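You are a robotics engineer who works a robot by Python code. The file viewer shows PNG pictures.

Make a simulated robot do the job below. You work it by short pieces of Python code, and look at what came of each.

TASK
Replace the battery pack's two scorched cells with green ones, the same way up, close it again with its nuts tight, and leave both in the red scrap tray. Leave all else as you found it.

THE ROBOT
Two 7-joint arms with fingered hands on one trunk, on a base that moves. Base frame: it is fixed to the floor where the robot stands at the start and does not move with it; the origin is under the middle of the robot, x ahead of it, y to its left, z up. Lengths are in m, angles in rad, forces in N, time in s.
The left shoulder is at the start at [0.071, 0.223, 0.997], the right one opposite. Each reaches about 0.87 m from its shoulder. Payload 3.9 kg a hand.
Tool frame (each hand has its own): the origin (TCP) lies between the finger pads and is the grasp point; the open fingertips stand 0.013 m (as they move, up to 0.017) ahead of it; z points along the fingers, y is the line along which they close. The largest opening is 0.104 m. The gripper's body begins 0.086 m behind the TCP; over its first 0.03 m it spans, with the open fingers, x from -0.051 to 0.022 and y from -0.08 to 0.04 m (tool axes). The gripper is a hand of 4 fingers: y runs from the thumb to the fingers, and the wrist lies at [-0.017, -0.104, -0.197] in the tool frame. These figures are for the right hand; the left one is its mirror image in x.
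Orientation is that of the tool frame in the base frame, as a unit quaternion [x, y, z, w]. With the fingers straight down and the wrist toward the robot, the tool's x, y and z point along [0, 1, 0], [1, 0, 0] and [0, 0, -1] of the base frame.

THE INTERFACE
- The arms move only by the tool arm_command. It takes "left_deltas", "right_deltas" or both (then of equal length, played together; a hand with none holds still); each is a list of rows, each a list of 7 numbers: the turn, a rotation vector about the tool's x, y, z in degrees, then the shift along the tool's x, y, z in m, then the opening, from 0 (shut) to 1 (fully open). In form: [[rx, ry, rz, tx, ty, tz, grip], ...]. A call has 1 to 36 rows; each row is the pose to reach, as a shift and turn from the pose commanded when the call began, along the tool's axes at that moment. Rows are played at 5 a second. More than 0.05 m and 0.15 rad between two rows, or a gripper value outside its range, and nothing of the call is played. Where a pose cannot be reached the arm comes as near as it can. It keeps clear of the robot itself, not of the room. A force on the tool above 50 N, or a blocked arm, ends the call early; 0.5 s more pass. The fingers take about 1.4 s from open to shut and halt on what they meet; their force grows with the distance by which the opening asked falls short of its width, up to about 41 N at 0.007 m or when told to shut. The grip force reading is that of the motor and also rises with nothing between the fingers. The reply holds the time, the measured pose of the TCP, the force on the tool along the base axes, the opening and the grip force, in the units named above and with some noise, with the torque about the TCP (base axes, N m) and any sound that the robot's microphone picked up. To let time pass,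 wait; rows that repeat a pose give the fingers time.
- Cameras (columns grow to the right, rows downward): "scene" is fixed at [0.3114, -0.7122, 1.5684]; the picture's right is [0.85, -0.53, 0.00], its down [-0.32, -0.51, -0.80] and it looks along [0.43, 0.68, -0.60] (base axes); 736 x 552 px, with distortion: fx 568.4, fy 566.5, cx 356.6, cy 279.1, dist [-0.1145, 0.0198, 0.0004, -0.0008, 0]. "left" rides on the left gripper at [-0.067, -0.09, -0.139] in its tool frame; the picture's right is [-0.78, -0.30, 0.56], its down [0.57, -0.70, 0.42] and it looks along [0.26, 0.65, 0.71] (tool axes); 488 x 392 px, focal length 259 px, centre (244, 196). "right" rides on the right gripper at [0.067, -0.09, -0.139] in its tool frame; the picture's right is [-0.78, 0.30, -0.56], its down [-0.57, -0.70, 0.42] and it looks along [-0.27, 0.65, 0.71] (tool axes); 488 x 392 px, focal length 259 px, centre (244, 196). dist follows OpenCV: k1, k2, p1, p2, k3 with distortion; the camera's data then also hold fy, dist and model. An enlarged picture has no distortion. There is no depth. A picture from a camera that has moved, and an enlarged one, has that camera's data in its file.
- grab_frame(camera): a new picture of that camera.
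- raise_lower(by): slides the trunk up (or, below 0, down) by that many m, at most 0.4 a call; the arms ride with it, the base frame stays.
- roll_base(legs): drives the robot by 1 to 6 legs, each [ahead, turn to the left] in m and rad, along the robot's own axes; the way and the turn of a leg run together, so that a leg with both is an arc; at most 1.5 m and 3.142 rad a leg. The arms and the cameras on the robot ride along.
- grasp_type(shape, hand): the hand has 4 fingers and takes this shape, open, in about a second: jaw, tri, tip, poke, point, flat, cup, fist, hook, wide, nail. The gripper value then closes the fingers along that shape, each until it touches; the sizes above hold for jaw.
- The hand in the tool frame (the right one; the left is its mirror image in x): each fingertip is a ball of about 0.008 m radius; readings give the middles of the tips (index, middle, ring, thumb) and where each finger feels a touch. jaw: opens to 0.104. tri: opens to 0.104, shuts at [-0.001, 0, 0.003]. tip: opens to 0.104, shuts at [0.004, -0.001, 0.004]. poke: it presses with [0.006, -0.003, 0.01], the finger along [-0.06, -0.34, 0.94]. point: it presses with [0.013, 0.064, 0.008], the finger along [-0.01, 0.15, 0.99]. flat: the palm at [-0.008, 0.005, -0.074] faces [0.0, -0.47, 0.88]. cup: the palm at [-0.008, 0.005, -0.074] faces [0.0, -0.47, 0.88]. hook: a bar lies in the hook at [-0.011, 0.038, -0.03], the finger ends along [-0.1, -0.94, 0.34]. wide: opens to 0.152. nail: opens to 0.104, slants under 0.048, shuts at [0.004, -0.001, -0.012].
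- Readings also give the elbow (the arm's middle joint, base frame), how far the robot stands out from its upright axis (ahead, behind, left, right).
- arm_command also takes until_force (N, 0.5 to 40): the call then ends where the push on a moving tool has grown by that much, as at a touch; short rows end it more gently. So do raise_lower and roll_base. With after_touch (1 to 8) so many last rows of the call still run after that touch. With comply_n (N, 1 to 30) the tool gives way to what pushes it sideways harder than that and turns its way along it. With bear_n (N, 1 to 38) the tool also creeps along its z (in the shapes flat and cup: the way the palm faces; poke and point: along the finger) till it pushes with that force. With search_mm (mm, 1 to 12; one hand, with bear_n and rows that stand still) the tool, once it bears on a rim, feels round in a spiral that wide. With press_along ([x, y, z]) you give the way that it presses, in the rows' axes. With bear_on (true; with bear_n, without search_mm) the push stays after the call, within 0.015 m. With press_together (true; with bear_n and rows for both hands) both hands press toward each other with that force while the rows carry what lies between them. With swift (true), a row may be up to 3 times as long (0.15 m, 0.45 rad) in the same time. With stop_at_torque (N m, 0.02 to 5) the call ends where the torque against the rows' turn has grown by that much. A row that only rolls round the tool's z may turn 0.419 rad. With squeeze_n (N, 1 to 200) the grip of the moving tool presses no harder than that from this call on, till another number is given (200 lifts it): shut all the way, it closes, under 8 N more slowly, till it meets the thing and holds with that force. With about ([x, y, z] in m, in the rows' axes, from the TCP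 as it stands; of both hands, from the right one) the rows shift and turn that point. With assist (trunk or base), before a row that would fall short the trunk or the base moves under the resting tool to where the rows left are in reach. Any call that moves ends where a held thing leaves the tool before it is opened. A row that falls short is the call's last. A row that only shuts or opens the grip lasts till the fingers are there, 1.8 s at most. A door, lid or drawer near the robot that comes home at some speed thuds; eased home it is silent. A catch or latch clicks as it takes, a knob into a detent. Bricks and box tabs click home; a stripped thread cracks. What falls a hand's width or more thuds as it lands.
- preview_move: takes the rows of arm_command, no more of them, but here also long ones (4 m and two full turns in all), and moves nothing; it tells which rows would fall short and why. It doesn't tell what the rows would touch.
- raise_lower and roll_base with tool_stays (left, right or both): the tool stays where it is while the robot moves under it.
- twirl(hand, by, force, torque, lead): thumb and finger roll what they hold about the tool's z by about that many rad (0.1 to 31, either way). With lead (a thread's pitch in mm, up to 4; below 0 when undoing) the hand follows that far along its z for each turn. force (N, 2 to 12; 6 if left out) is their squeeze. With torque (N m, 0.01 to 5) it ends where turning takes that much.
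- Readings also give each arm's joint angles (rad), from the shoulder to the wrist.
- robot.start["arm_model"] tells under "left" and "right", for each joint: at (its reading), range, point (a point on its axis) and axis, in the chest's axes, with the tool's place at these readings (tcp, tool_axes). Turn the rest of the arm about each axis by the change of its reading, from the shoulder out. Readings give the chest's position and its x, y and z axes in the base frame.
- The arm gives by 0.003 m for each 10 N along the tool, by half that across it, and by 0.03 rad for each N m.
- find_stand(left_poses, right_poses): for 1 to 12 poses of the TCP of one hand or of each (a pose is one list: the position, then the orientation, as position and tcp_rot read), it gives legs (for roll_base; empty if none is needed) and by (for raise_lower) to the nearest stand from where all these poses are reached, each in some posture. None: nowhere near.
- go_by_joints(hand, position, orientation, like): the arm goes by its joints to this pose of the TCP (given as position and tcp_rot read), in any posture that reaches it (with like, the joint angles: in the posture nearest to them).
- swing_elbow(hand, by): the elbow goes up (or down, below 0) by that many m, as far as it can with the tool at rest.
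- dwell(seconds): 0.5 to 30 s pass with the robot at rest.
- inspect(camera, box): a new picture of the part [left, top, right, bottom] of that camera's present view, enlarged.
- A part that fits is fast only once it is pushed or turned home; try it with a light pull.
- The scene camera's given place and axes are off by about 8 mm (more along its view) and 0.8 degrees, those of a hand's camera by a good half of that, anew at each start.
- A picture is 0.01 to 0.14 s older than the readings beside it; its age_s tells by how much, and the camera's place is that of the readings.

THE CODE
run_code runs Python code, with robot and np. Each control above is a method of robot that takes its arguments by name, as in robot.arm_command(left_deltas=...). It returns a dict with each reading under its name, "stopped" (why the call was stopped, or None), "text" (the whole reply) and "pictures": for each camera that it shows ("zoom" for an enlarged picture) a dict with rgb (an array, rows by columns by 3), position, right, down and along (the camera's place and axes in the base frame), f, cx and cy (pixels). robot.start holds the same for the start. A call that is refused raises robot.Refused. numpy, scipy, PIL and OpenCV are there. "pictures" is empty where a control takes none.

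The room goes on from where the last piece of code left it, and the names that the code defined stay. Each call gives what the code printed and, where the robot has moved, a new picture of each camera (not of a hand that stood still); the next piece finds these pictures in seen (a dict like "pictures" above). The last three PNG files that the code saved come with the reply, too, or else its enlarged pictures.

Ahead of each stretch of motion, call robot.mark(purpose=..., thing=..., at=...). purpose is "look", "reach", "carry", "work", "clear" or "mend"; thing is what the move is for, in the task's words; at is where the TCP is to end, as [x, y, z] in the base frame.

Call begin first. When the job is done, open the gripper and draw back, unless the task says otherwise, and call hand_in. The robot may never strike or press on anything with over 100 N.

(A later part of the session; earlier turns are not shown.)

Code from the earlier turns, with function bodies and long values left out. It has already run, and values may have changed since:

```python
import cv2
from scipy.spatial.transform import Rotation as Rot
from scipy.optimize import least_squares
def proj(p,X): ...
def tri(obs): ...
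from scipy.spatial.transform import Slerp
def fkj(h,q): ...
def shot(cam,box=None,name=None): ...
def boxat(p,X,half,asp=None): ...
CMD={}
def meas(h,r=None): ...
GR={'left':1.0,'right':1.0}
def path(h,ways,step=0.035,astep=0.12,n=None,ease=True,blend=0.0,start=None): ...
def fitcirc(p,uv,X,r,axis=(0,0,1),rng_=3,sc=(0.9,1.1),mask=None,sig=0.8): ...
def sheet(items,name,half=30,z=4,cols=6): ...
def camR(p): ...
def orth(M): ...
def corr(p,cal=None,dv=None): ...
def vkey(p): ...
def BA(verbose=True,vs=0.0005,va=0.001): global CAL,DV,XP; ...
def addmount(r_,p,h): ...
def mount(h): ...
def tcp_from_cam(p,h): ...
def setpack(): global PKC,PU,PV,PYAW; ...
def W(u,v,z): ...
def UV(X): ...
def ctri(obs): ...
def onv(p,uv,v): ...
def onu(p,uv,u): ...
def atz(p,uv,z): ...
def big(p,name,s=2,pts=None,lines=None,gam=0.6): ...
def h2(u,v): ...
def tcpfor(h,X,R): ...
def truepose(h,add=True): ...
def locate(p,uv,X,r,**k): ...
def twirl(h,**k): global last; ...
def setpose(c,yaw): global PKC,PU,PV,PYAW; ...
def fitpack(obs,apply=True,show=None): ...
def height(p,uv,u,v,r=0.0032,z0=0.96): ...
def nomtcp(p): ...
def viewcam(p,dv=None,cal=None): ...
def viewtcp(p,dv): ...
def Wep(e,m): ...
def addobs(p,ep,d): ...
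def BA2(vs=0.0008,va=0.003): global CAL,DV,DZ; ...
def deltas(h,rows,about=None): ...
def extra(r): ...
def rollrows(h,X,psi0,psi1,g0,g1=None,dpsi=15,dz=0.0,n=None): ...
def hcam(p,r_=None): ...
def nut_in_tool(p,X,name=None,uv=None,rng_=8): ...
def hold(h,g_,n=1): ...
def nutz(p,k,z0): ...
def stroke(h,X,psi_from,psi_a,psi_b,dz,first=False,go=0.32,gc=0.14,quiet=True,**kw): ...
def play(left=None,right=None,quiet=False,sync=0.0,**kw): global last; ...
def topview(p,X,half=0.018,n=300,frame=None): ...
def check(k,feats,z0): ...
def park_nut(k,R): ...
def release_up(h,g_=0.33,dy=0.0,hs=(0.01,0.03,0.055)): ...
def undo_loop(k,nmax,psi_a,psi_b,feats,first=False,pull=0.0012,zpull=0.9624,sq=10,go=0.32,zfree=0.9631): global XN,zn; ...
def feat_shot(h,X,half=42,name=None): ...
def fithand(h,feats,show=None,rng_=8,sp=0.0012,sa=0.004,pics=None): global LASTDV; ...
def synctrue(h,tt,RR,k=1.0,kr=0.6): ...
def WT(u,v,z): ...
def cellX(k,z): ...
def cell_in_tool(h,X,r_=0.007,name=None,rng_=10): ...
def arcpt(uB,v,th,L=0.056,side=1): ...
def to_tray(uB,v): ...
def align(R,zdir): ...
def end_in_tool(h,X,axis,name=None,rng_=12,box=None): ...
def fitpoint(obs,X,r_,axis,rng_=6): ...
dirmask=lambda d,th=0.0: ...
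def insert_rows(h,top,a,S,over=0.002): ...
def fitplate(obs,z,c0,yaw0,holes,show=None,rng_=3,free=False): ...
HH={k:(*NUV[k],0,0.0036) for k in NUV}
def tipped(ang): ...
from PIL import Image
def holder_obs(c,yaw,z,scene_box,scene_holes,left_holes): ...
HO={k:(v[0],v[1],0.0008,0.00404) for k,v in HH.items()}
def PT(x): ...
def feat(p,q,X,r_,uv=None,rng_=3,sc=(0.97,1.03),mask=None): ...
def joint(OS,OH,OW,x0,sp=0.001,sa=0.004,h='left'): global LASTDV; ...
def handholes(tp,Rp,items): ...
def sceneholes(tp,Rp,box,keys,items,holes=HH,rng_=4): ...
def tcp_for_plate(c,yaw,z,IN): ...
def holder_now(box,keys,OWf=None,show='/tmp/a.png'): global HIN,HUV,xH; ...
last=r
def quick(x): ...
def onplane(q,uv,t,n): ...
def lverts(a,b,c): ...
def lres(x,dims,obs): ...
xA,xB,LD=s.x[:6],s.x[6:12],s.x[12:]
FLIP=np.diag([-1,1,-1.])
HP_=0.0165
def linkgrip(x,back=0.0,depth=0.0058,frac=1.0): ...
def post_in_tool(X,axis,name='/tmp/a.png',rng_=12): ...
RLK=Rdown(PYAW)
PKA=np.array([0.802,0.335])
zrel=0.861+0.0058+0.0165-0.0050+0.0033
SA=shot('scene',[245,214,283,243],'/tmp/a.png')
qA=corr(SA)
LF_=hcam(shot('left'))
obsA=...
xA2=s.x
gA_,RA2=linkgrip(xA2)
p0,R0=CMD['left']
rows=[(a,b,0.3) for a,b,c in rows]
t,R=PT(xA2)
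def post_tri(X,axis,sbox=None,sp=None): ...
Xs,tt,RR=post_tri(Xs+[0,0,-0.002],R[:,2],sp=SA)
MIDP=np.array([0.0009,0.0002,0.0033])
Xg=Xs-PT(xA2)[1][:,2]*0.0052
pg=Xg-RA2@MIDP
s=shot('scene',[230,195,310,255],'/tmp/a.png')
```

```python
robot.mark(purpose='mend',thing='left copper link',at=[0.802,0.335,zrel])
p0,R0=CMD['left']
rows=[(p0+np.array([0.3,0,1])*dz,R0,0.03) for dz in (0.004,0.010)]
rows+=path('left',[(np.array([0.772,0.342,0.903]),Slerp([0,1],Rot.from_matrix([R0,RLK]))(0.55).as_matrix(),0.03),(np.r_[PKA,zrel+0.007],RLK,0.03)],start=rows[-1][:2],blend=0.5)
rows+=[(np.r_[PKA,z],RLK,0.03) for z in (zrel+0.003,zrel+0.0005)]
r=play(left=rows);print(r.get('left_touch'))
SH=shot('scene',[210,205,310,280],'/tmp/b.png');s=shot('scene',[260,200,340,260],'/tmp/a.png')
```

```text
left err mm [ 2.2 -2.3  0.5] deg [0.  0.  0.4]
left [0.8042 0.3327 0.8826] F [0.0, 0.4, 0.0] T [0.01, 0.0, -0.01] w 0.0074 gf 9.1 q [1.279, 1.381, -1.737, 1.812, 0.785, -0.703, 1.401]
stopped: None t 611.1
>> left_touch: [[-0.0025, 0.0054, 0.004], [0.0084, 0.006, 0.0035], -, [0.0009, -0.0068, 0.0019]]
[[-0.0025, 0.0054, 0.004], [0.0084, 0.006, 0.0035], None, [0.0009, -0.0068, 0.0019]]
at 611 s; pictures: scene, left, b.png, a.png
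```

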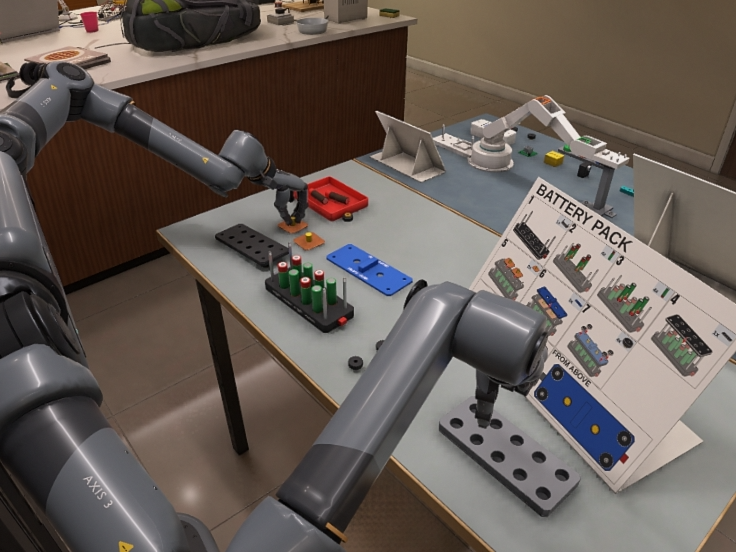

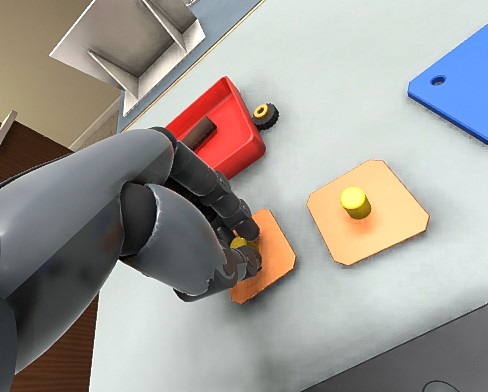

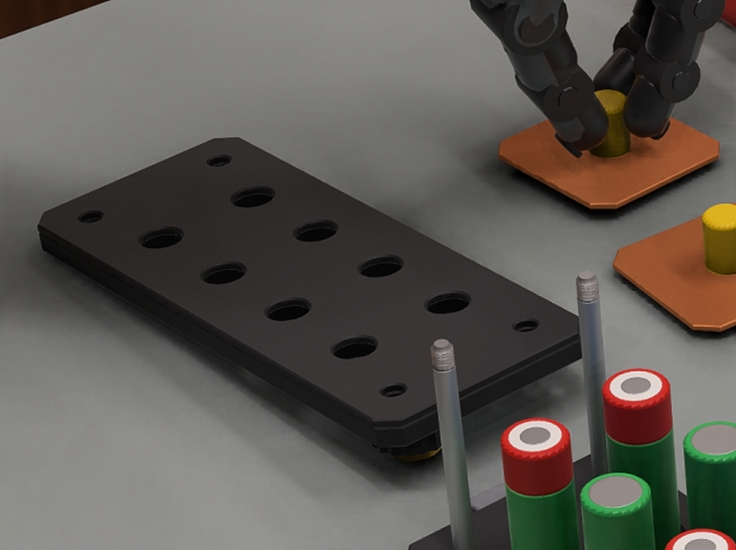

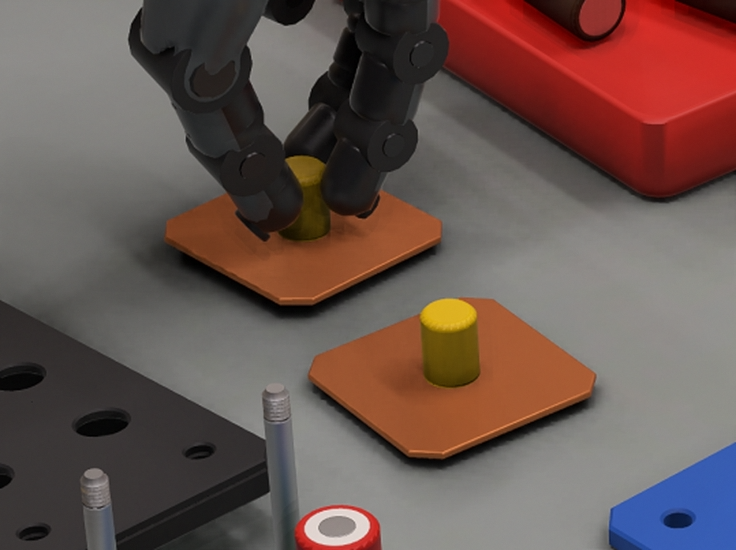

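```python
qS=corr(SH)
HC={f'c{i}{j}':(u,v,0,0.0056) for i,u in enumerate((-0.0509,-0.017,0.017,0.0509)) for j,v in enumerate((-0.0169,0.0169))}
su={'NL':(91,216),'FL':(219,161),'NR':(394,390),'FR':(526,326),'c00':(161,237),'c10':(223,273),'c20':(287,310),'c30':(354,347),'c01':(253,196),'c11':(316,230),'c21':(380,266),'c31':(447,303)}
HA={**HH,**HC}
def quick(x,d):
    t,R=PT(x);o=[]
    for k,uv in d.items():o.append(proj(qS,t+R@np.array(HA[k][:3]))-uv)
    zc=min((t+R@np.array([-0.095,v,-0.0087]))[2] for v in(-0.032,0.032))
    return np.r_[np.concatenate(o),(zc-0.861)*3000]
s=least_squares(lambda x:quick(x,su),np.r_[0.69,0.305,12,0.877,-4,0],x_scale=[1e-3,1e-3,1,1e-3,1,1]);xD=s.x;tD,RD=PT(xD)
items=[];d={}
for k,uv in su.items():
    m=HA[k];c,rr,Q=fitcirc(qS,uv,tD+RD@np.array(m[:3]),m[3]+0.0004,axis=RD[:,2],rng_=2,sc=(0.9,1.1));d[k]=c;items.append((SH,c,Q))
s=least_squares(lambda x:quick(x,d),xD,x_scale=[1e-3,1e-3,1,1e-3,1,1],loss='soft_l1');xD=s.x;tD,RD=PT(xD);print(xD,s.fun.round(1))
for a in [(-.095,-.0375),(-.095,.0375),(.095,-.0375),(.095,.0375),(0,-.0375),(0,.0375),(0.074,-0.02)]:
    print(a,'top',tD+RD@np.r_[a,0.0008],'bottom z %.4f'%(tD+RD@np.r_[a,-0.0087])[2])
sheet(items,'/tmp/a.png',half=32,z=3,cols=6)
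```

```text
[ 0.6856  0.3051 11.3337  0.8778 -4.7107 -1.1139] [ 0.3 -0.  -0.3 -0.2  0.1  0.  -0.4 -0.1  0.2 -0.1  0.3 -0.2  0.4 -0.   0.2  0.2 -0.   1.2 -0.3 -0.2 -0.1 -0.  -0.3  0.   0.1]
(-0.095, -0.0375) top [0.6302 0.3906 0.8705] bottom z 0.8610
(-0.095, 0.0375) top [0.7038 0.4053 0.8707] bottom z 0.8612
(0.095, -0.0375) top [0.6674 0.2049 0.8865] bottom z 0.8770
(0.095, 0.0375) top [0.7409 0.2197 0.8867] bottom z 0.8773
(0, -0.0375) top [0.6488 0.2978 0.8785] bottom z 0.8690
(0, 0.0375) top [0.7224 0.3125 0.8787] bottom z 0.8692
(0.074, -0.02) top [0.6805 0.2289 0.8848] bottom z 0.8753
at 611 s; pictures: a.png
```

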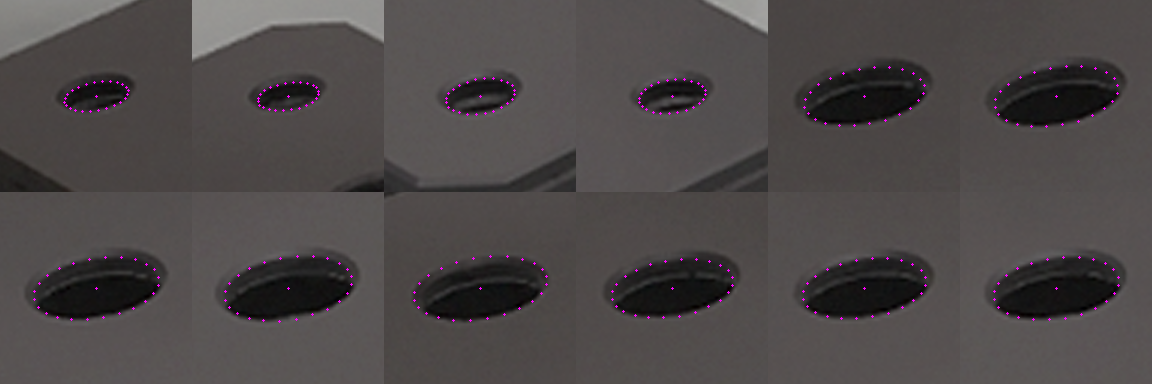

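```python
HINP=np.array([0.0,0.0,-0.0007])
RG=RD@FLIP;pG=tD-RG@HINP
robot.mark(purpose='mend',thing='upper cell holder',at=[float(v) for v in pG])
p0,R0=CMD['left'];p0=p0-[0,0,0.0012]
rows=[(p0,R0,0.03),(p0,R0,0.3),(p0+[0,0,0.012],R0,0.3)]
GR['left']=0.3
rows+=path('left',[(p0+[-0.01,0,0.032],R0,0.36),(pG+RD[:,2]*0.04+[0.012,0,0],RG,0.87),(pG+RD[:,2]*0.02,RG,0.87)],start=rows[-1][:2],blend=0.4,step=0.03)
print(np.array([np.r_[x[0],x[2]] for x in rows]))
r=play(left=rows)
items=[]
OS=sceneholes(tD,RD,[210,205,310,280],['NL','NR','FR'],items,rng_=2)
full=hcam(shot('left'));OH=[]
for k in ('FR','NR','NL'):
    m=HO[k];X=tD+RD@np.array(m[:3]);p=shot('left',boxat(full,X,60));q=hcam(p)
    c,rr,Q=fitcirc(q,proj(q,X),X,m[3],axis=RD[:,2],rng_=12,sc=(0.97,1.03));OH.append((p,m,c));items.append((p,c,Q))
xD2,(tt,RR),IN=joint(OS,OH,[],xD)
print(Rot.from_matrix(IN[1]@FLIP).as_rotvec(degrees=True))
sheet(items,'/tmp/a.png',half=40,z=2,cols=6)
```

```text
[[0.802  0.335  0.8809 0.03  ]
 [0.802  0.335  0.8809 0.3   ]
 [0.802  0.335  0.8929 0.3   ]
 [0.7936 0.3346 0.9071 0.346 ]
 [0.7695 0.3287 0.9139 0.4806]
 [0.742  0.321  0.915  0.628 ]
 [0.7145 0.3132 0.9162 0.7754]
 [0.6918 0.3076 0.9079 0.87  ]
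 [0.6852 0.3067 0.897  0.87  ]]
left err mm [-0.  -3.6 -0.1] deg [ 0.27 -0.14  0.05]
left [0.6852 0.3031 0.8969] F [-1.2, -0.6, 0.1] T [0.0, 0.02, 0.02] w 0.0876 gf 0.1 q [1.141, 1.702, -1.702, 2.274, 0.513, -0.738, 1.655]
stopped: None t 614.4
plate [ 0.6855  0.3054 11.4821  0.8776 -4.6677 -1.077 ] res mm [ 0.04  0.01  0.09  0.01 -0.18 -0.    0.02  0.04  0.   -0.07 -0.02  0.  ] prior [ 1.2 -0.1  1.2  0.2  0.3  0.4]
true tcp [0.6861 0.3036 0.898 ] -cmd [ 0.9 -3.   1. ] [0.33 0.03 0.18] plate in tool [ 3.44 -0.25 20.19]
[ 0.0806 -0.2779  0.0302]
at 614 s; pictures: scene, left, a.png
```

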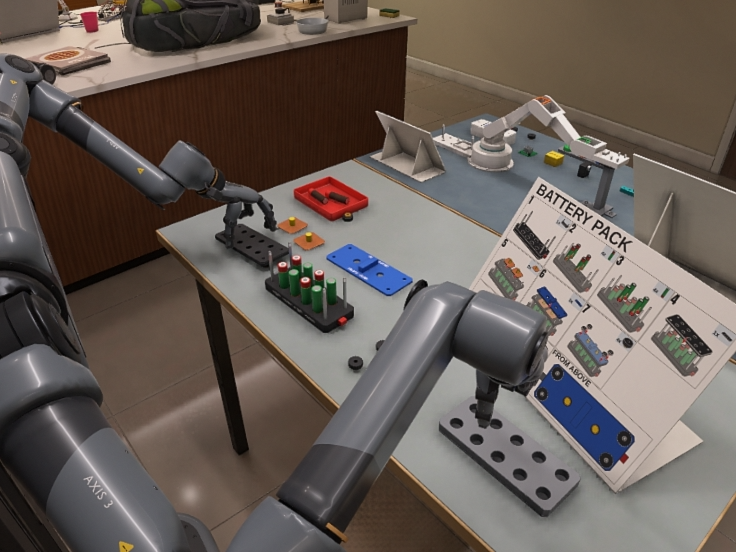

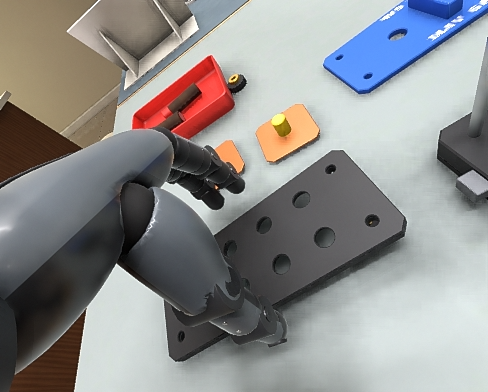

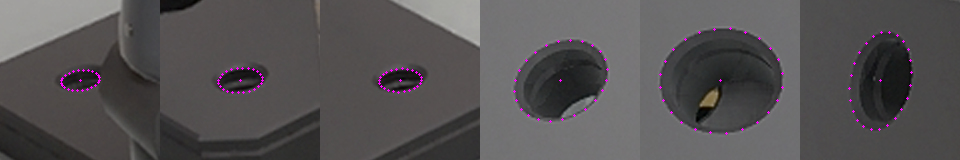

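```python
xD=xD2;tD,RD=PT(xD);RG=RD@FLIP;pG=tD-RG@HINP
synctrue('left',tt,RR,0.45,0.4)
r=play(left=path('left',[(pG,RG,0.84)],n=4))
def holder_meas(sbox,skeys,tp,Rp,hkeys=('FR','NR','NL'),OWf=None,rs=2,rh=12):
    items=[]
    OS=sceneholes(tp,Rp,sbox,skeys,items,rng_=rs)
    full=hcam(shot('left'));OH=[]
    for k in hkeys:
        m=HO[k];X=tp+Rp@np.array(m[:3]);p=shot('left',boxat(full,X,60));q=hcam(p)
        c,rr,Q=fitcirc(q,proj(q,X),X,m[3],axis=Rp[:,2],rng_=rh,sc=(0.97,1.03));OH.append((p,m,c));items.append((p,c,Q))
    OW=OWf(items) if OWf else []
    yaw=np.degrees(np.arctan2(Rp[1,1],Rp[0,1]));n=Rp[:,2]
    x,T,IN=joint(OS,OH,OW,np.r_[tp[:2],yaw,tp[2],-np.degrees(n[1]),np.degrees(n[0])])
    print('turn in tool',Rot.from_matrix(IN[1]@FLIP).as_rotvec(degrees=True).round(2))
    sheet(items,'/tmp/a.png',half=40,z=2,cols=7);return x,T,IN
_,(tt,RR),IN=holder_meas([210,205,310,280],['NL','NR','FR'],tD,RD)
```

```text
left err mm [0.5 1.7 1.5] deg [ 0.23 -0.19 -0.1 ]
left [0.6861 0.3071 0.8784] F [0.7, -0.1, -0.4] T [0.01, -0.03, -0.02] w 0.0875 gf 0.1 q [1.143, 1.665, -1.763, 2.229, 0.436, -0.707, 1.714]
stopped: None t 615.5
plate [ 0.6856  0.3052 11.3509  0.8777 -4.693  -1.1775] res mm [ 0.02  0.02  0.07  0.02 -0.13 -0.04  0.02  0.08  0.01 -0.07 -0.02 -0.01] prior [ 0.7 -0.5  0.1  0.5  0.5 -0.1]
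true tcp [0.6863 0.3059 0.8784] -cmd [0.8 0.5 1.5] [ 0.28  0.01 -0.1 ] plate in tool [-0.45 -0.82  0.69]
turn in tool [-0.06 -0.32  0.03]
at 616 s; pictures: scene, left, a.png
```

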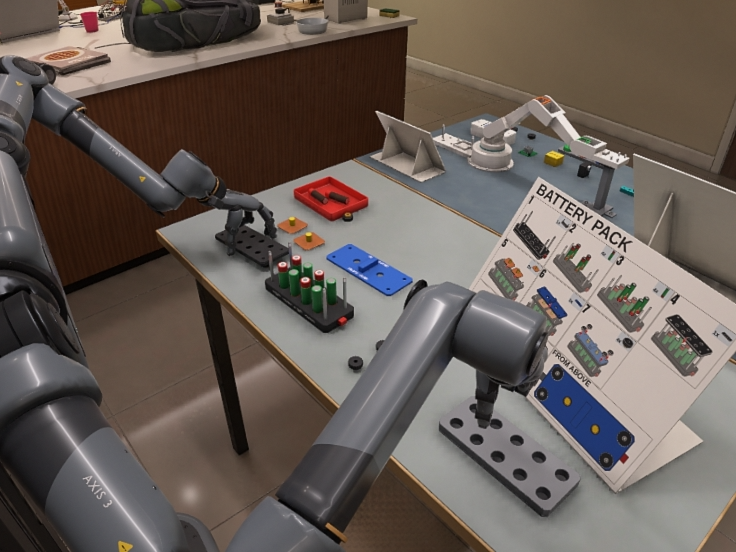

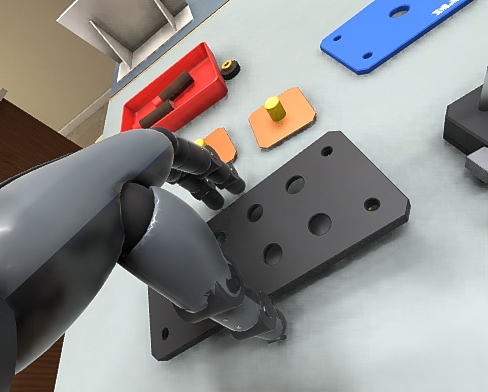

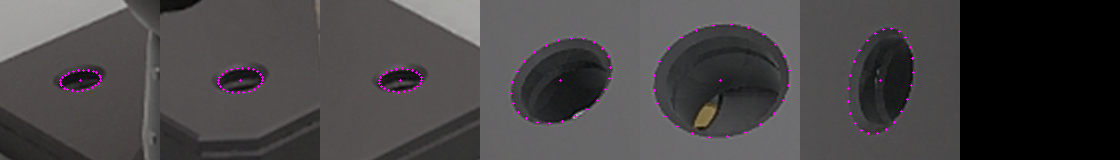

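```python
p0,R0=CMD['left'];p1=p0+R0@np.array([0,-0.0003,0.002])
r=play(left=[(p1,R0,0.8),(p1,R0,0.6)],squeeze_n=18);print(r.get('left_touch'),r['left_fingertips'])
xD3,(tt,RR),IN=holder_meas([210,205,310,280],['NL','NR','FR'],tD,RD,rs=4)
```

```text
left err mm [-0.7  0.2  1.4] deg [ 0.23 -0.18  0.06]
left [0.6846 0.3053 0.8763] F [0.1, 0.5, -0.1] T [-0.01, -0.04, 0.0] w 0.0722 gf 18.0 q [1.136, 1.663, -1.763, 2.231, 0.426, -0.707, 1.721]
stopped: None t 617.0
>> left_touch: [[-0.0112, 0.037, 0.0041], [0.01, 0.0369, 0.0039], -, [0.0012, -0.0391, 0.0021]]
[[-0.0112, 0.037, 0.0041], [0.01, 0.0369, 0.0039], None, [0.0012, -0.0391, 0.0021]] [[-0.0112, 0.0427, 0.0043], [0.0111, 0.043, 0.0039], [0.0307, -0.0069, -0.0587], [0.0011, -0.044, 0.003]]
plate [ 0.6851  0.3059 10.6622  0.8777 -4.6983 -0.6935] res mm [-0.04 -0.    0.1  -0.01 -0.06  0.03  0.27 -0.19 -0.31  0.11  0.01  0.04] prior [ 0.7  0.3  0.8 -0.5 -0.3 -1.1]
true tcp [0.6849 0.306  0.8765] -cmd [-0.4  0.9  1.5] [ 0.07 -0.14 -0.25] plate in tool [-0.24  0.16 -1.23]
turn in tool [0.51 0.   0.54]
at 617 s; pictures: scene, left, a.png
```

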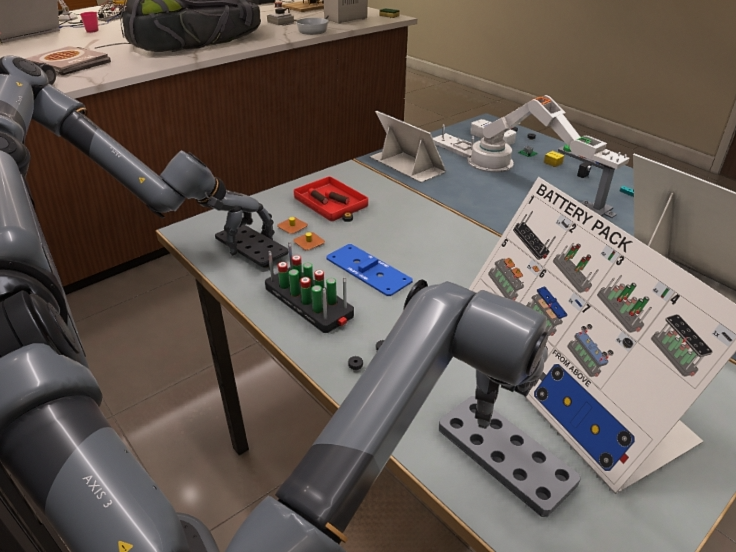

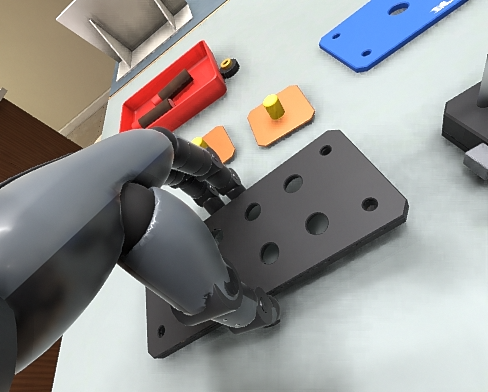

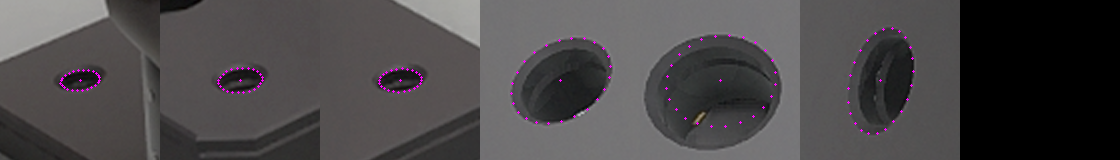

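```python
HIN=(np.array([-0.0002,0.0001,-0.0011]),Rot.from_rotvec([0.3,-0.2,0.5],degrees=True).as_matrix()@FLIP);HIN0=HIN
pT,RT=tcp_for_plate(PKC,PYAW,0.9675,HIN)
robot.mark(purpose='carry',thing='upper cell holder',at=[float(v) for v in pT])
p0,R0=CMD['left']
rows=[(p0+[0,0,0.004],R0,0.6),(p0+[0,0,0.014],R0,0.6)]
rows+=path('left',[((0.686,0.302,0.95),RT,None),((0.688,0.265,0.978),RT,None),((0.697,0.10,0.977),RT,None),(pT,RT,None)],step=0.03,blend=0.7,start=rows[-1][:2])
print(np.array([x[0] for x in rows]))
r=play(left=rows)
if r['stopped']:CMD['left']=meas('left')
print(r.get('left_touch'),r['left_fingertips'])
s=shot('scene',[245,205,365,295],'/tmp/c.png');p=shot('left',[280,110,440,260],'/tmp/a.png');p=shot('left',[120,280,280,392],'/tmp/b.png')
```

```text
[[0.6853 0.3051 0.8789]
 [0.6853 0.3051 0.8889]
 [0.6855 0.3043 0.9055]
 [0.6858 0.3024 0.9329]
 [0.6865 0.2919 0.9558]
 [0.6877 0.2707 0.9716]
 [0.6891 0.2452 0.9778]
 [0.6906 0.2175 0.9777]
 [0.6921 0.1899 0.9775]
 [0.6936 0.1622 0.9774]
 [0.6951 0.1345 0.9772]
 [0.6966 0.107  0.9761]
 [0.6983 0.0803 0.9704]
 [0.6991 0.0685 0.9664]]
left err mm [-0.9 -0.9 -0.4] deg [-0.12 -0.3  -0.1 ]
left [0.6982 0.0676 0.966 ] F [-0.2, -0.5, -1.2] T [0.0, -0.01, -0.01] w 0.0721 gf 18.2 q [1.473, 1.04, -1.613, 2.243, 0.803, -1.377, 1.874]
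stopped: None t 620.3
>> left_touch: [[-0.0111, 0.0369, 0.004], [0.0109, 0.037, 0.0037], -, [0.0003, -0.0378, 0.0033]]
[[-0.0111, 0.0369, 0.004], [0.0109, 0.037, 0.0037], None, [0.0003, -0.0378, 0.0033]] [[-0.0112, 0.0427, 0.0043], [0.0109, 0.0423, 0.0048], [0.0302, -0.0047, -0.0645], [0.0002, -0.0444, 0.0034]]
at 620 s; pictures: scene, left, c.png, a.png, b.png
```

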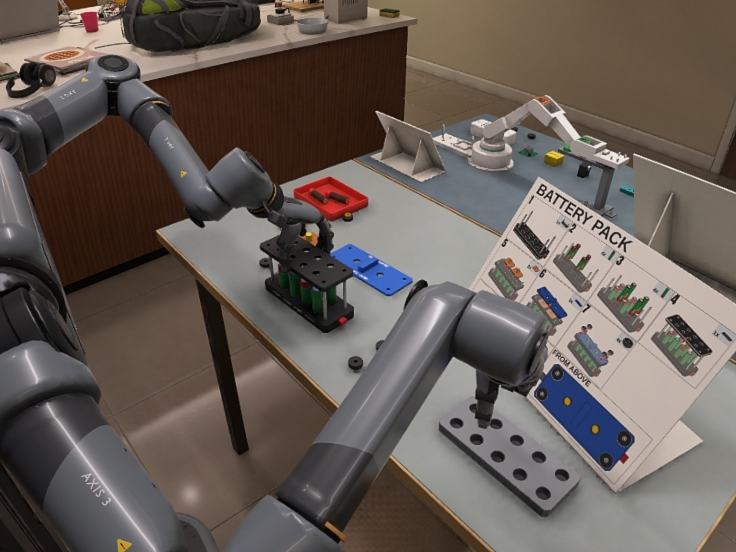

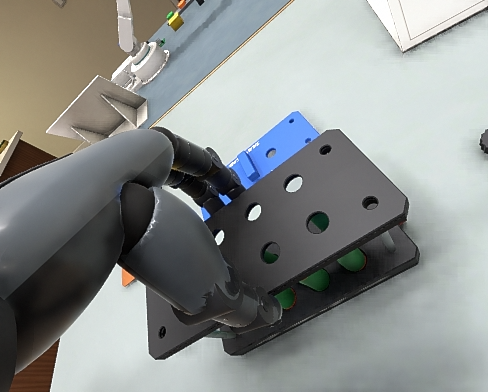

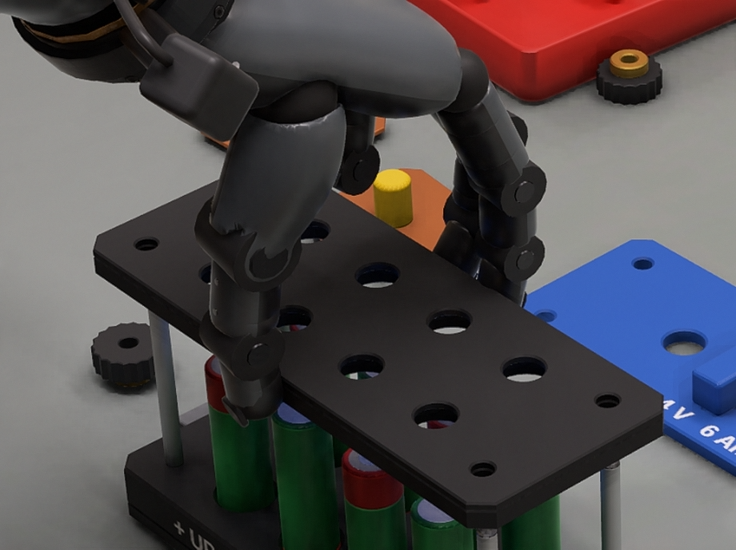

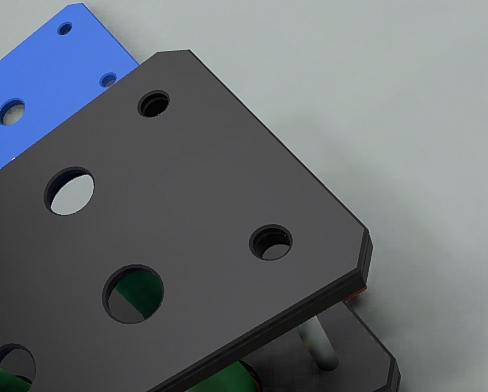

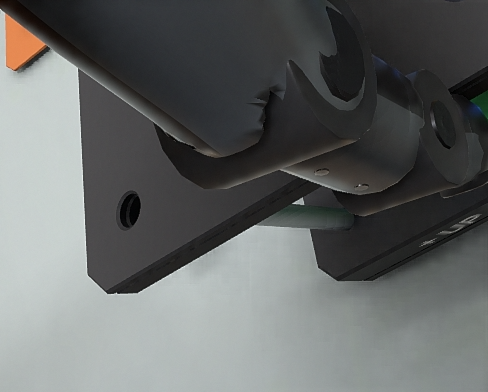

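```python
pm,Rm=meas('left');tp=pm+Rm@HIN[0];Rp=Rm@HIN[1]
SB2=[250,225,365,311]
xP,(tt,RR),HIN=holder_meas(SB2,['NL','NR','FR'],tp,Rp,rs=6,rh=14)
def offs(x,dz=-0.0087):
    t,R=PT(x)
    for k,m in HH.items():
        X=t+R@np.array([m[0],m[1],dz]);print(k,'u,v off mm',((np.array(UV(X))[:2]-m[:2])*1000).round(2),'z %.4f'%X[2])
offs(xP)
s=shot('scene',[255,245,365,335]);q=corr(s);im=(255*(s['rgb']/255.)**0.7).astype(np.uint8).copy()
im=cv2.resize(im,None,fx=2,fy=2,interpolation=cv2.INTER_CUBIC)
for k,m in HH.items():
    for z in np.arange(0.885,0.953,0.006):
        X=W(m[0],m[1],z);d=np.cross(X-q['position'],[0,0,1]);d/=np.linalg.norm(d)
        for sg in(-1,1):
            u=(proj(q,X+sg*0.003*d)+0.5)*2-0.5;cv2.circle(im,(int(round(u[0])),int(round(u[1]))),1,(255,0,255),-1)
Image.fromarray(im).save('/tmp/b.png')
```

```text
plate [ 0.6982  0.0678 10.7935  0.9685  0.1853 -0.297 ] res mm [ 0.06  0.04  0.06  0.04 -0.15 -0.05  0.02  0.07  0.01 -0.08 -0.04 -0.  ] prior [0.2 0.  1.3 0.7 0.6 0.2]
true tcp [0.6982 0.068  0.9675] -cmd [-0.9 -0.4  1.1] [ 0.11 -0.12  0.01] plate in tool [-0.22  0.   -1.07]
turn in tool [ 0.11 -0.16  0.18]
NL u,v off mm [ 0.41 -1.46] z 0.9599
FL u,v off mm [ 0.14 -1.46] z 0.9601
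NR u,v off mm [ 0.4  -0.56] z 0.9595
FR u,v off mm [ 0.14 -0.56] z 0.9598
at 620 s; pictures: a.png, b.png
```

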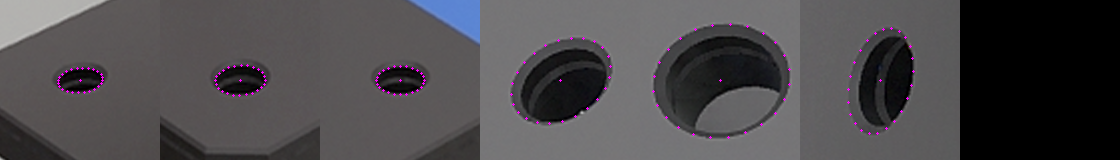

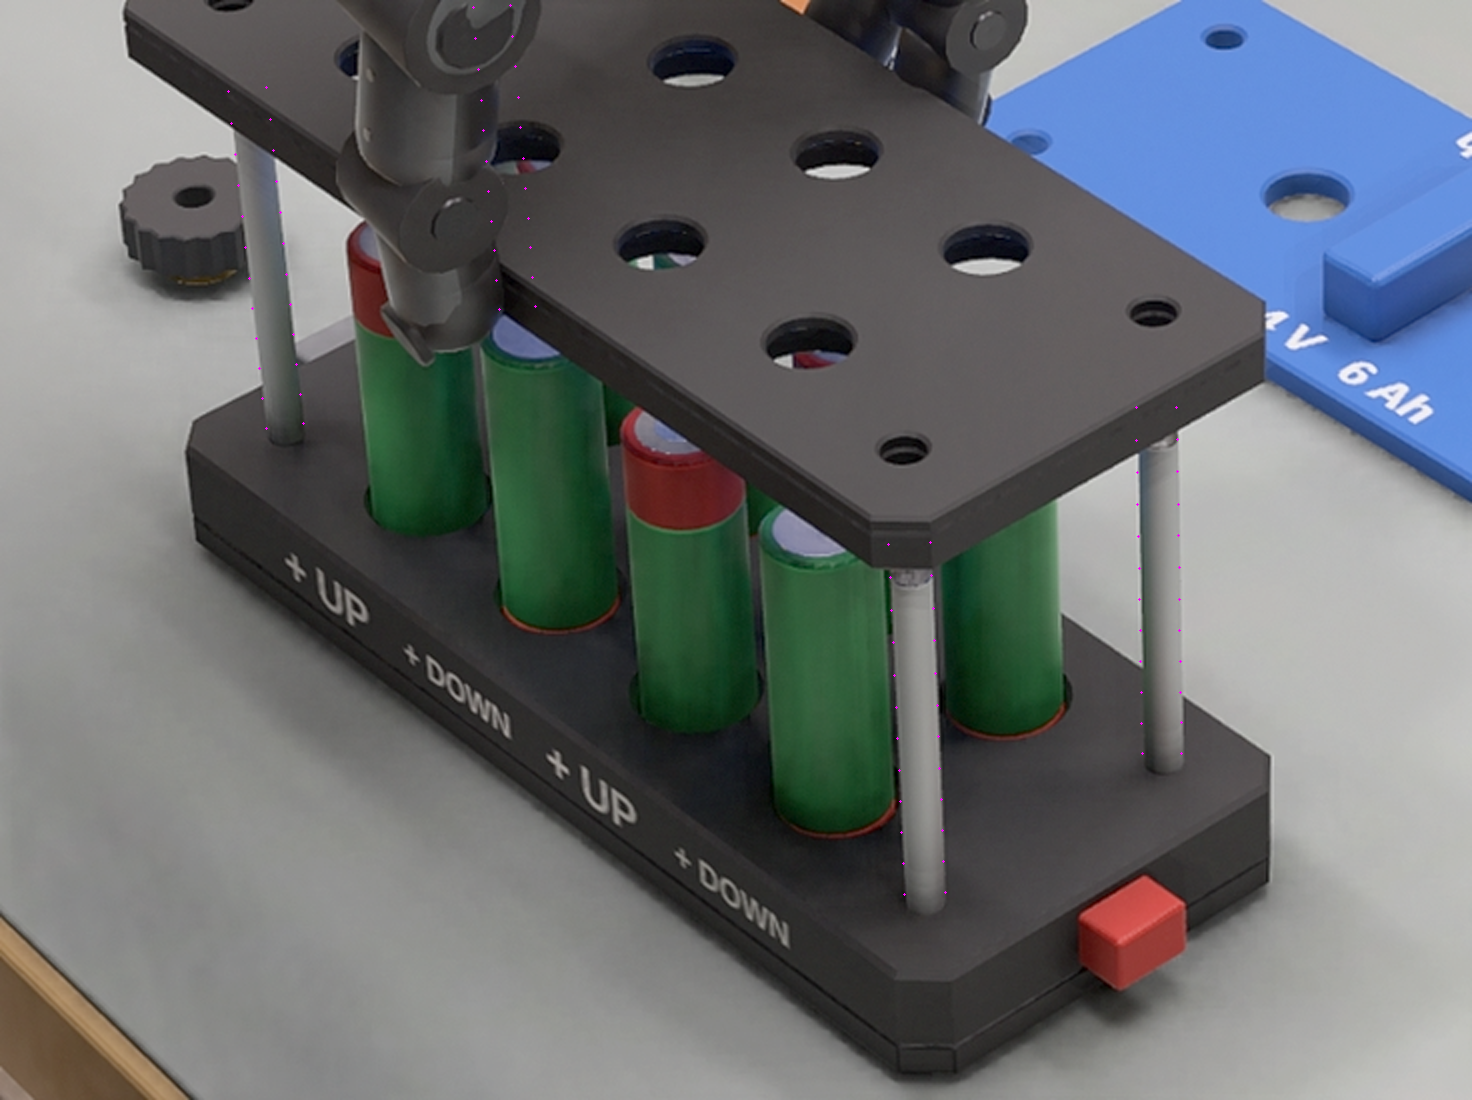

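```python
pS,RS_=tcp_for_plate(PKC,PYAW,0.9367,HIN)
synctrue('left',tt,RR,0.8,0.8)
robot.mark(purpose='carry',thing='upper cell holder',at=[float(v) for v in pS])
rows=[(pS+[0,0,dz],RS_,0.6) for dz in (0.028,0.025,0.022,0.018,0.013,0.009,0.006,0.003,0.001,-0.001)]
r=play(left=rows,until_force=5);print(r.get('left_touch'))
pm,Rm=meas('left');tp=pm+Rm@HIN[0];Rp=Rm@HIN[1]
xP,(tt,RR),HIN=holder_meas(SB2,['NR','FR','NL'],tp,Rp,rs=4,rh=14);offs(xP,0)
s=shot('scene',[250,225,365,311],'/tmp/b.png')
```

```text
left err mm [ 1.5  0.8 17. ] deg [-0.1   0.17  0.22]
left [0.7007 0.0693 0.9516] F [0.3, 0.3, -1.4] T [0.02, -0.03, -0.02] w 0.0721 gf 18.6 q [1.442, 1.025, -1.627, 2.218, 0.773, -1.36, 1.874]
stopped: stopped in row 6 (left hand): the force on the tool changed by as much as was asked; the commanded pose now lies on the row's line, as far along as the tool got t 622.0
>> left_touch: [[-0.0116, 0.0369, 0.0043], [0.0105, 0.0372, 0.0042], -, [0.0003, -0.0388, 0.0033]]
>> stopped in row 6 (left hand): the force on the tool changed by as much as was asked; the commanded pose now lies on the row's line, as far along as the tool got
[[-0.0116, 0.0369, 0.0043], [0.0105, 0.0372, 0.0042], None, [0.0003, -0.0388, 0.0033]]
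plate [ 0.7001  0.0683 10.7767  0.9529  0.8716  0.4374] res mm [ 0.09  0.05 -0.25 -0.06  0.1   0.02 -0.01  0.09  0.04 -0.11 -0.03  0.01] prior [ 0.1 -0.6  0.6  0.4  0.6  0.8]
true tcp [0.7    0.0684 0.9521] -cmd [ 0.9 -0.1  0.5] [0.01 0.28 0.38] plate in tool [-0.1   0.02 -0.85]
turn in tool [0.11 0.72 0.25]
NL u,v off mm [0.28 0.45] z 0.9543
FL u,v off mm [0.02 0.45] z 0.9541
NR u,v off mm [0.26 1.3 ] z 0.9517
FR u,v off mm [-0.   1.3] z 0.9515
at 622 s; pictures: scene, left, a.png, b.png
```

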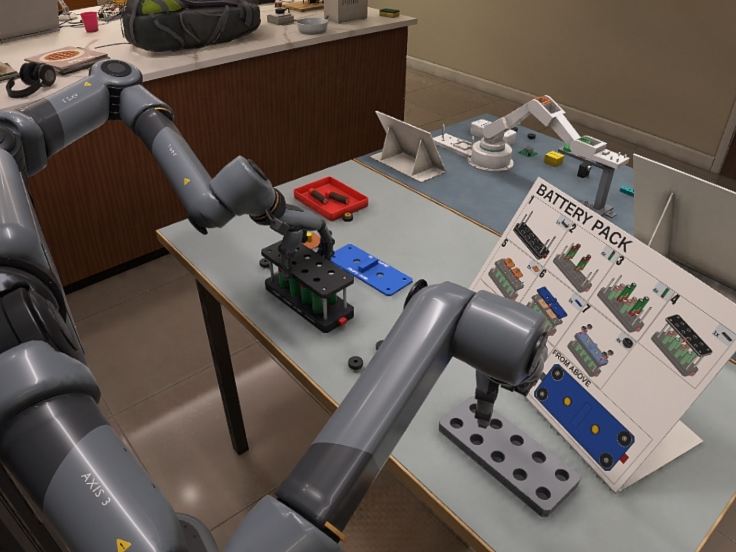

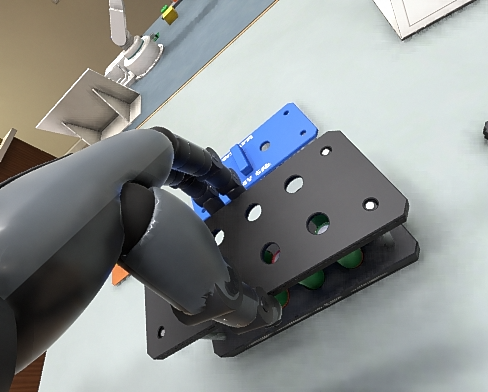

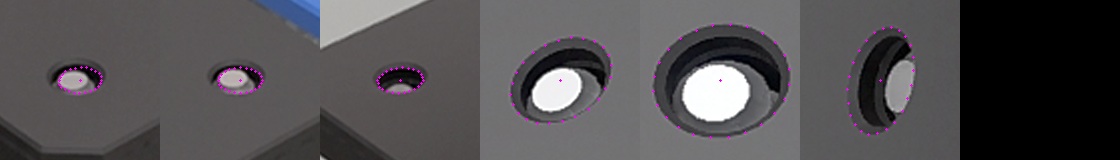

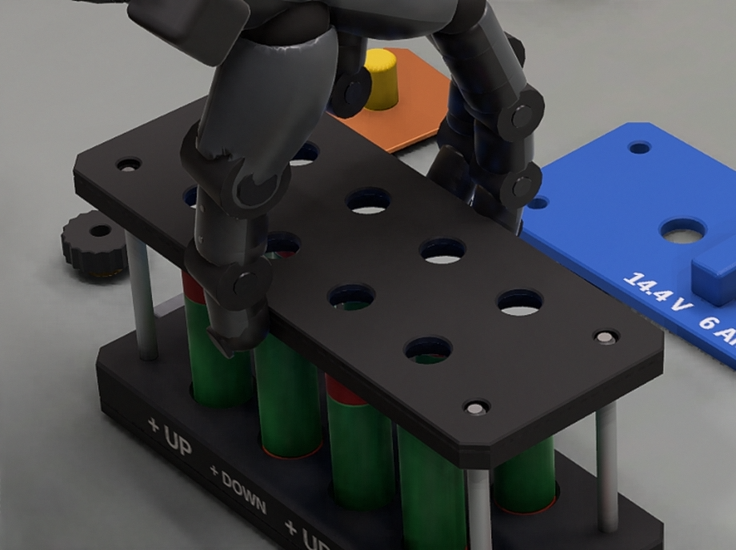

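```python
pS,RS_=tcp_for_plate(PKC,PYAW,0.9367,HIN)
synctrue('left',tt,RR,0.7,0.7)
rows=[(pS+[0,0,dz],RS_,0.6) for dz in (0.014,0.011,0.008,0.0055,0.003,0.001,-0.001)]
r=play(left=rows,until_force=6);print(r.get('left_touch'))
pm,Rm=meas('left');tp=pm+Rm@HIN[0];Rp=Rm@HIN[1]
s=shot('scene',[250,225,365,311],'/tmp/b.png');p=shot('left',[280,110,440,260],'/tmp/c.png')
```

```text
left err mm [ 1.2  0.2 -1.1] deg [-0.34 -0.1  -0.17]
left [0.7004 0.0686 0.9338] F [-0.1, 0.5, -0.9] T [0.06, 0.01, 0.04] w 0.0721 gf 18.5 q [1.401, 1.019, -1.644, 2.208, 0.712, -1.328, 1.895]
stopped: None t 623.8
>> left_touch: [[-0.0111, 0.037, 0.0037], [0.0105, 0.0371, 0.0037], -, [-0.0004, -0.0382, 0.0037]]
[[-0.0111, 0.037, 0.0037], [0.0105, 0.0371, 0.0037], None, [-0.0004, -0.0382, 0.0037]]
at 624 s; pictures: scene, left, b.png, c.png
```

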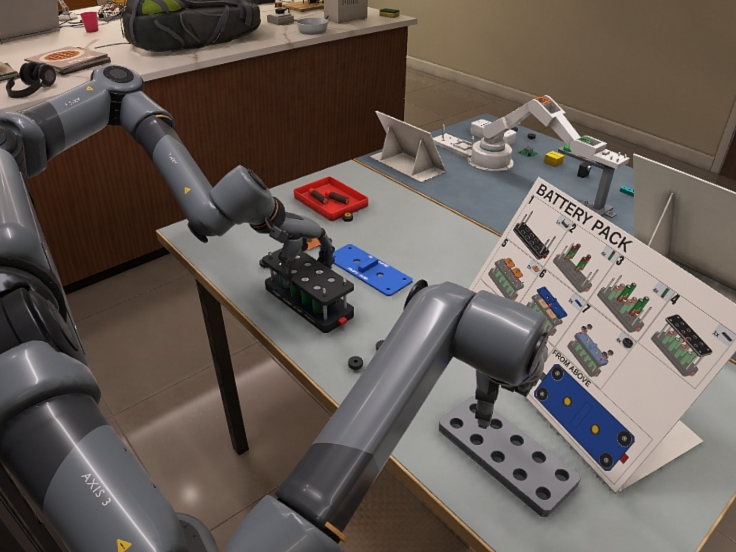

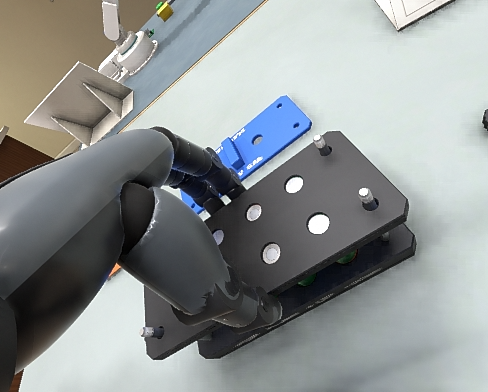

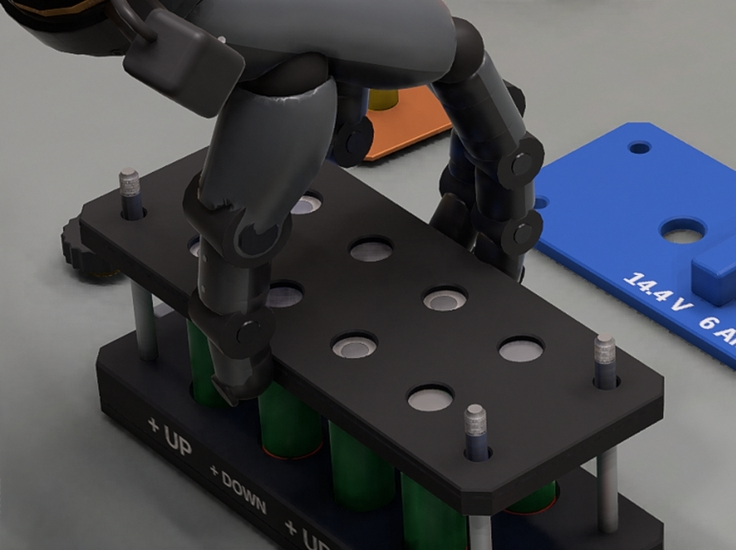

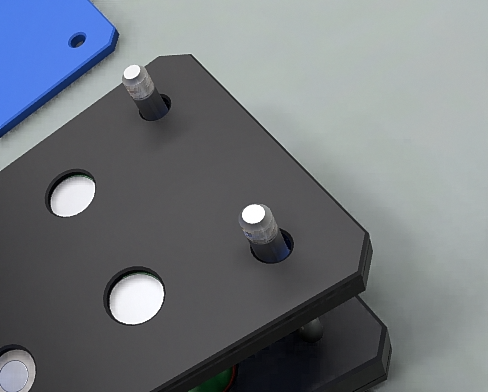

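```python
robot.mark(purpose='clear',thing='upper cell holder',at=[0.70,0.07,0.975])
p0,R0=CMD['left']
r=play(left=[(p0,R0,0.84),(p0+[0,0,0.012],R0,0.84)],quiet=True)
gB2=np.array([0.8037,0.2561,0.8815])
robot.mark(purpose='reach',thing='right copper link',at=[float(v) for v in gB2])
rows=path('left',[(p0+[0.003,0.008,0.046],RLK,0.78),((0.75,0.17,0.98),RLK,0.4),(gB2+[-0.004,-0.008,0.055],RLK,0.28),(gB2+[0,0,0.018],RLK,0.28)],blend=0.5)
print(np.array([np.r_[x[0],x[2]] for x in rows]))
r=play(left=rows)
SK1=shot('scene',[255,230,365,312],'/tmp/b.png');SK2=shot('scene',[280,215,340,260],'/tmp/c.png');LK=shot('left',[190,170,330,310],'/tmp/a.png')
```

```text
[[0.7008 0.0727 0.9647 0.8082]
 [0.7089 0.0896 0.9803 0.7274]
 [0.7229 0.1169 0.9805 0.6154]
 [0.737  0.1445 0.9802 0.5033]
 [0.7513 0.1713 0.9773 0.3972]
 [0.7662 0.1955 0.9658 0.3608]
 [0.7813 0.2192 0.9526 0.3244]
 [0.7955 0.2416 0.9382 0.2881]
 [0.8022 0.2532 0.9131 0.28  ]
 [0.8037 0.2561 0.8995 0.28  ]]
left err mm [ 2.1 -1.7 -1.7] deg [-0.31 -0.19 -0.17]
left [0.8058 0.2544 0.8978] F [-0.5, 0.5, -1.5] T [-0.03, -0.02, -0.02] w 0.0296 gf 0.1 q [1.244, 1.262, -1.628, 1.862, 0.742, -0.869, 1.484]
stopped: None t 630.1
at 630 s; pictures: scene, left, b.png, c.png, a.png
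```

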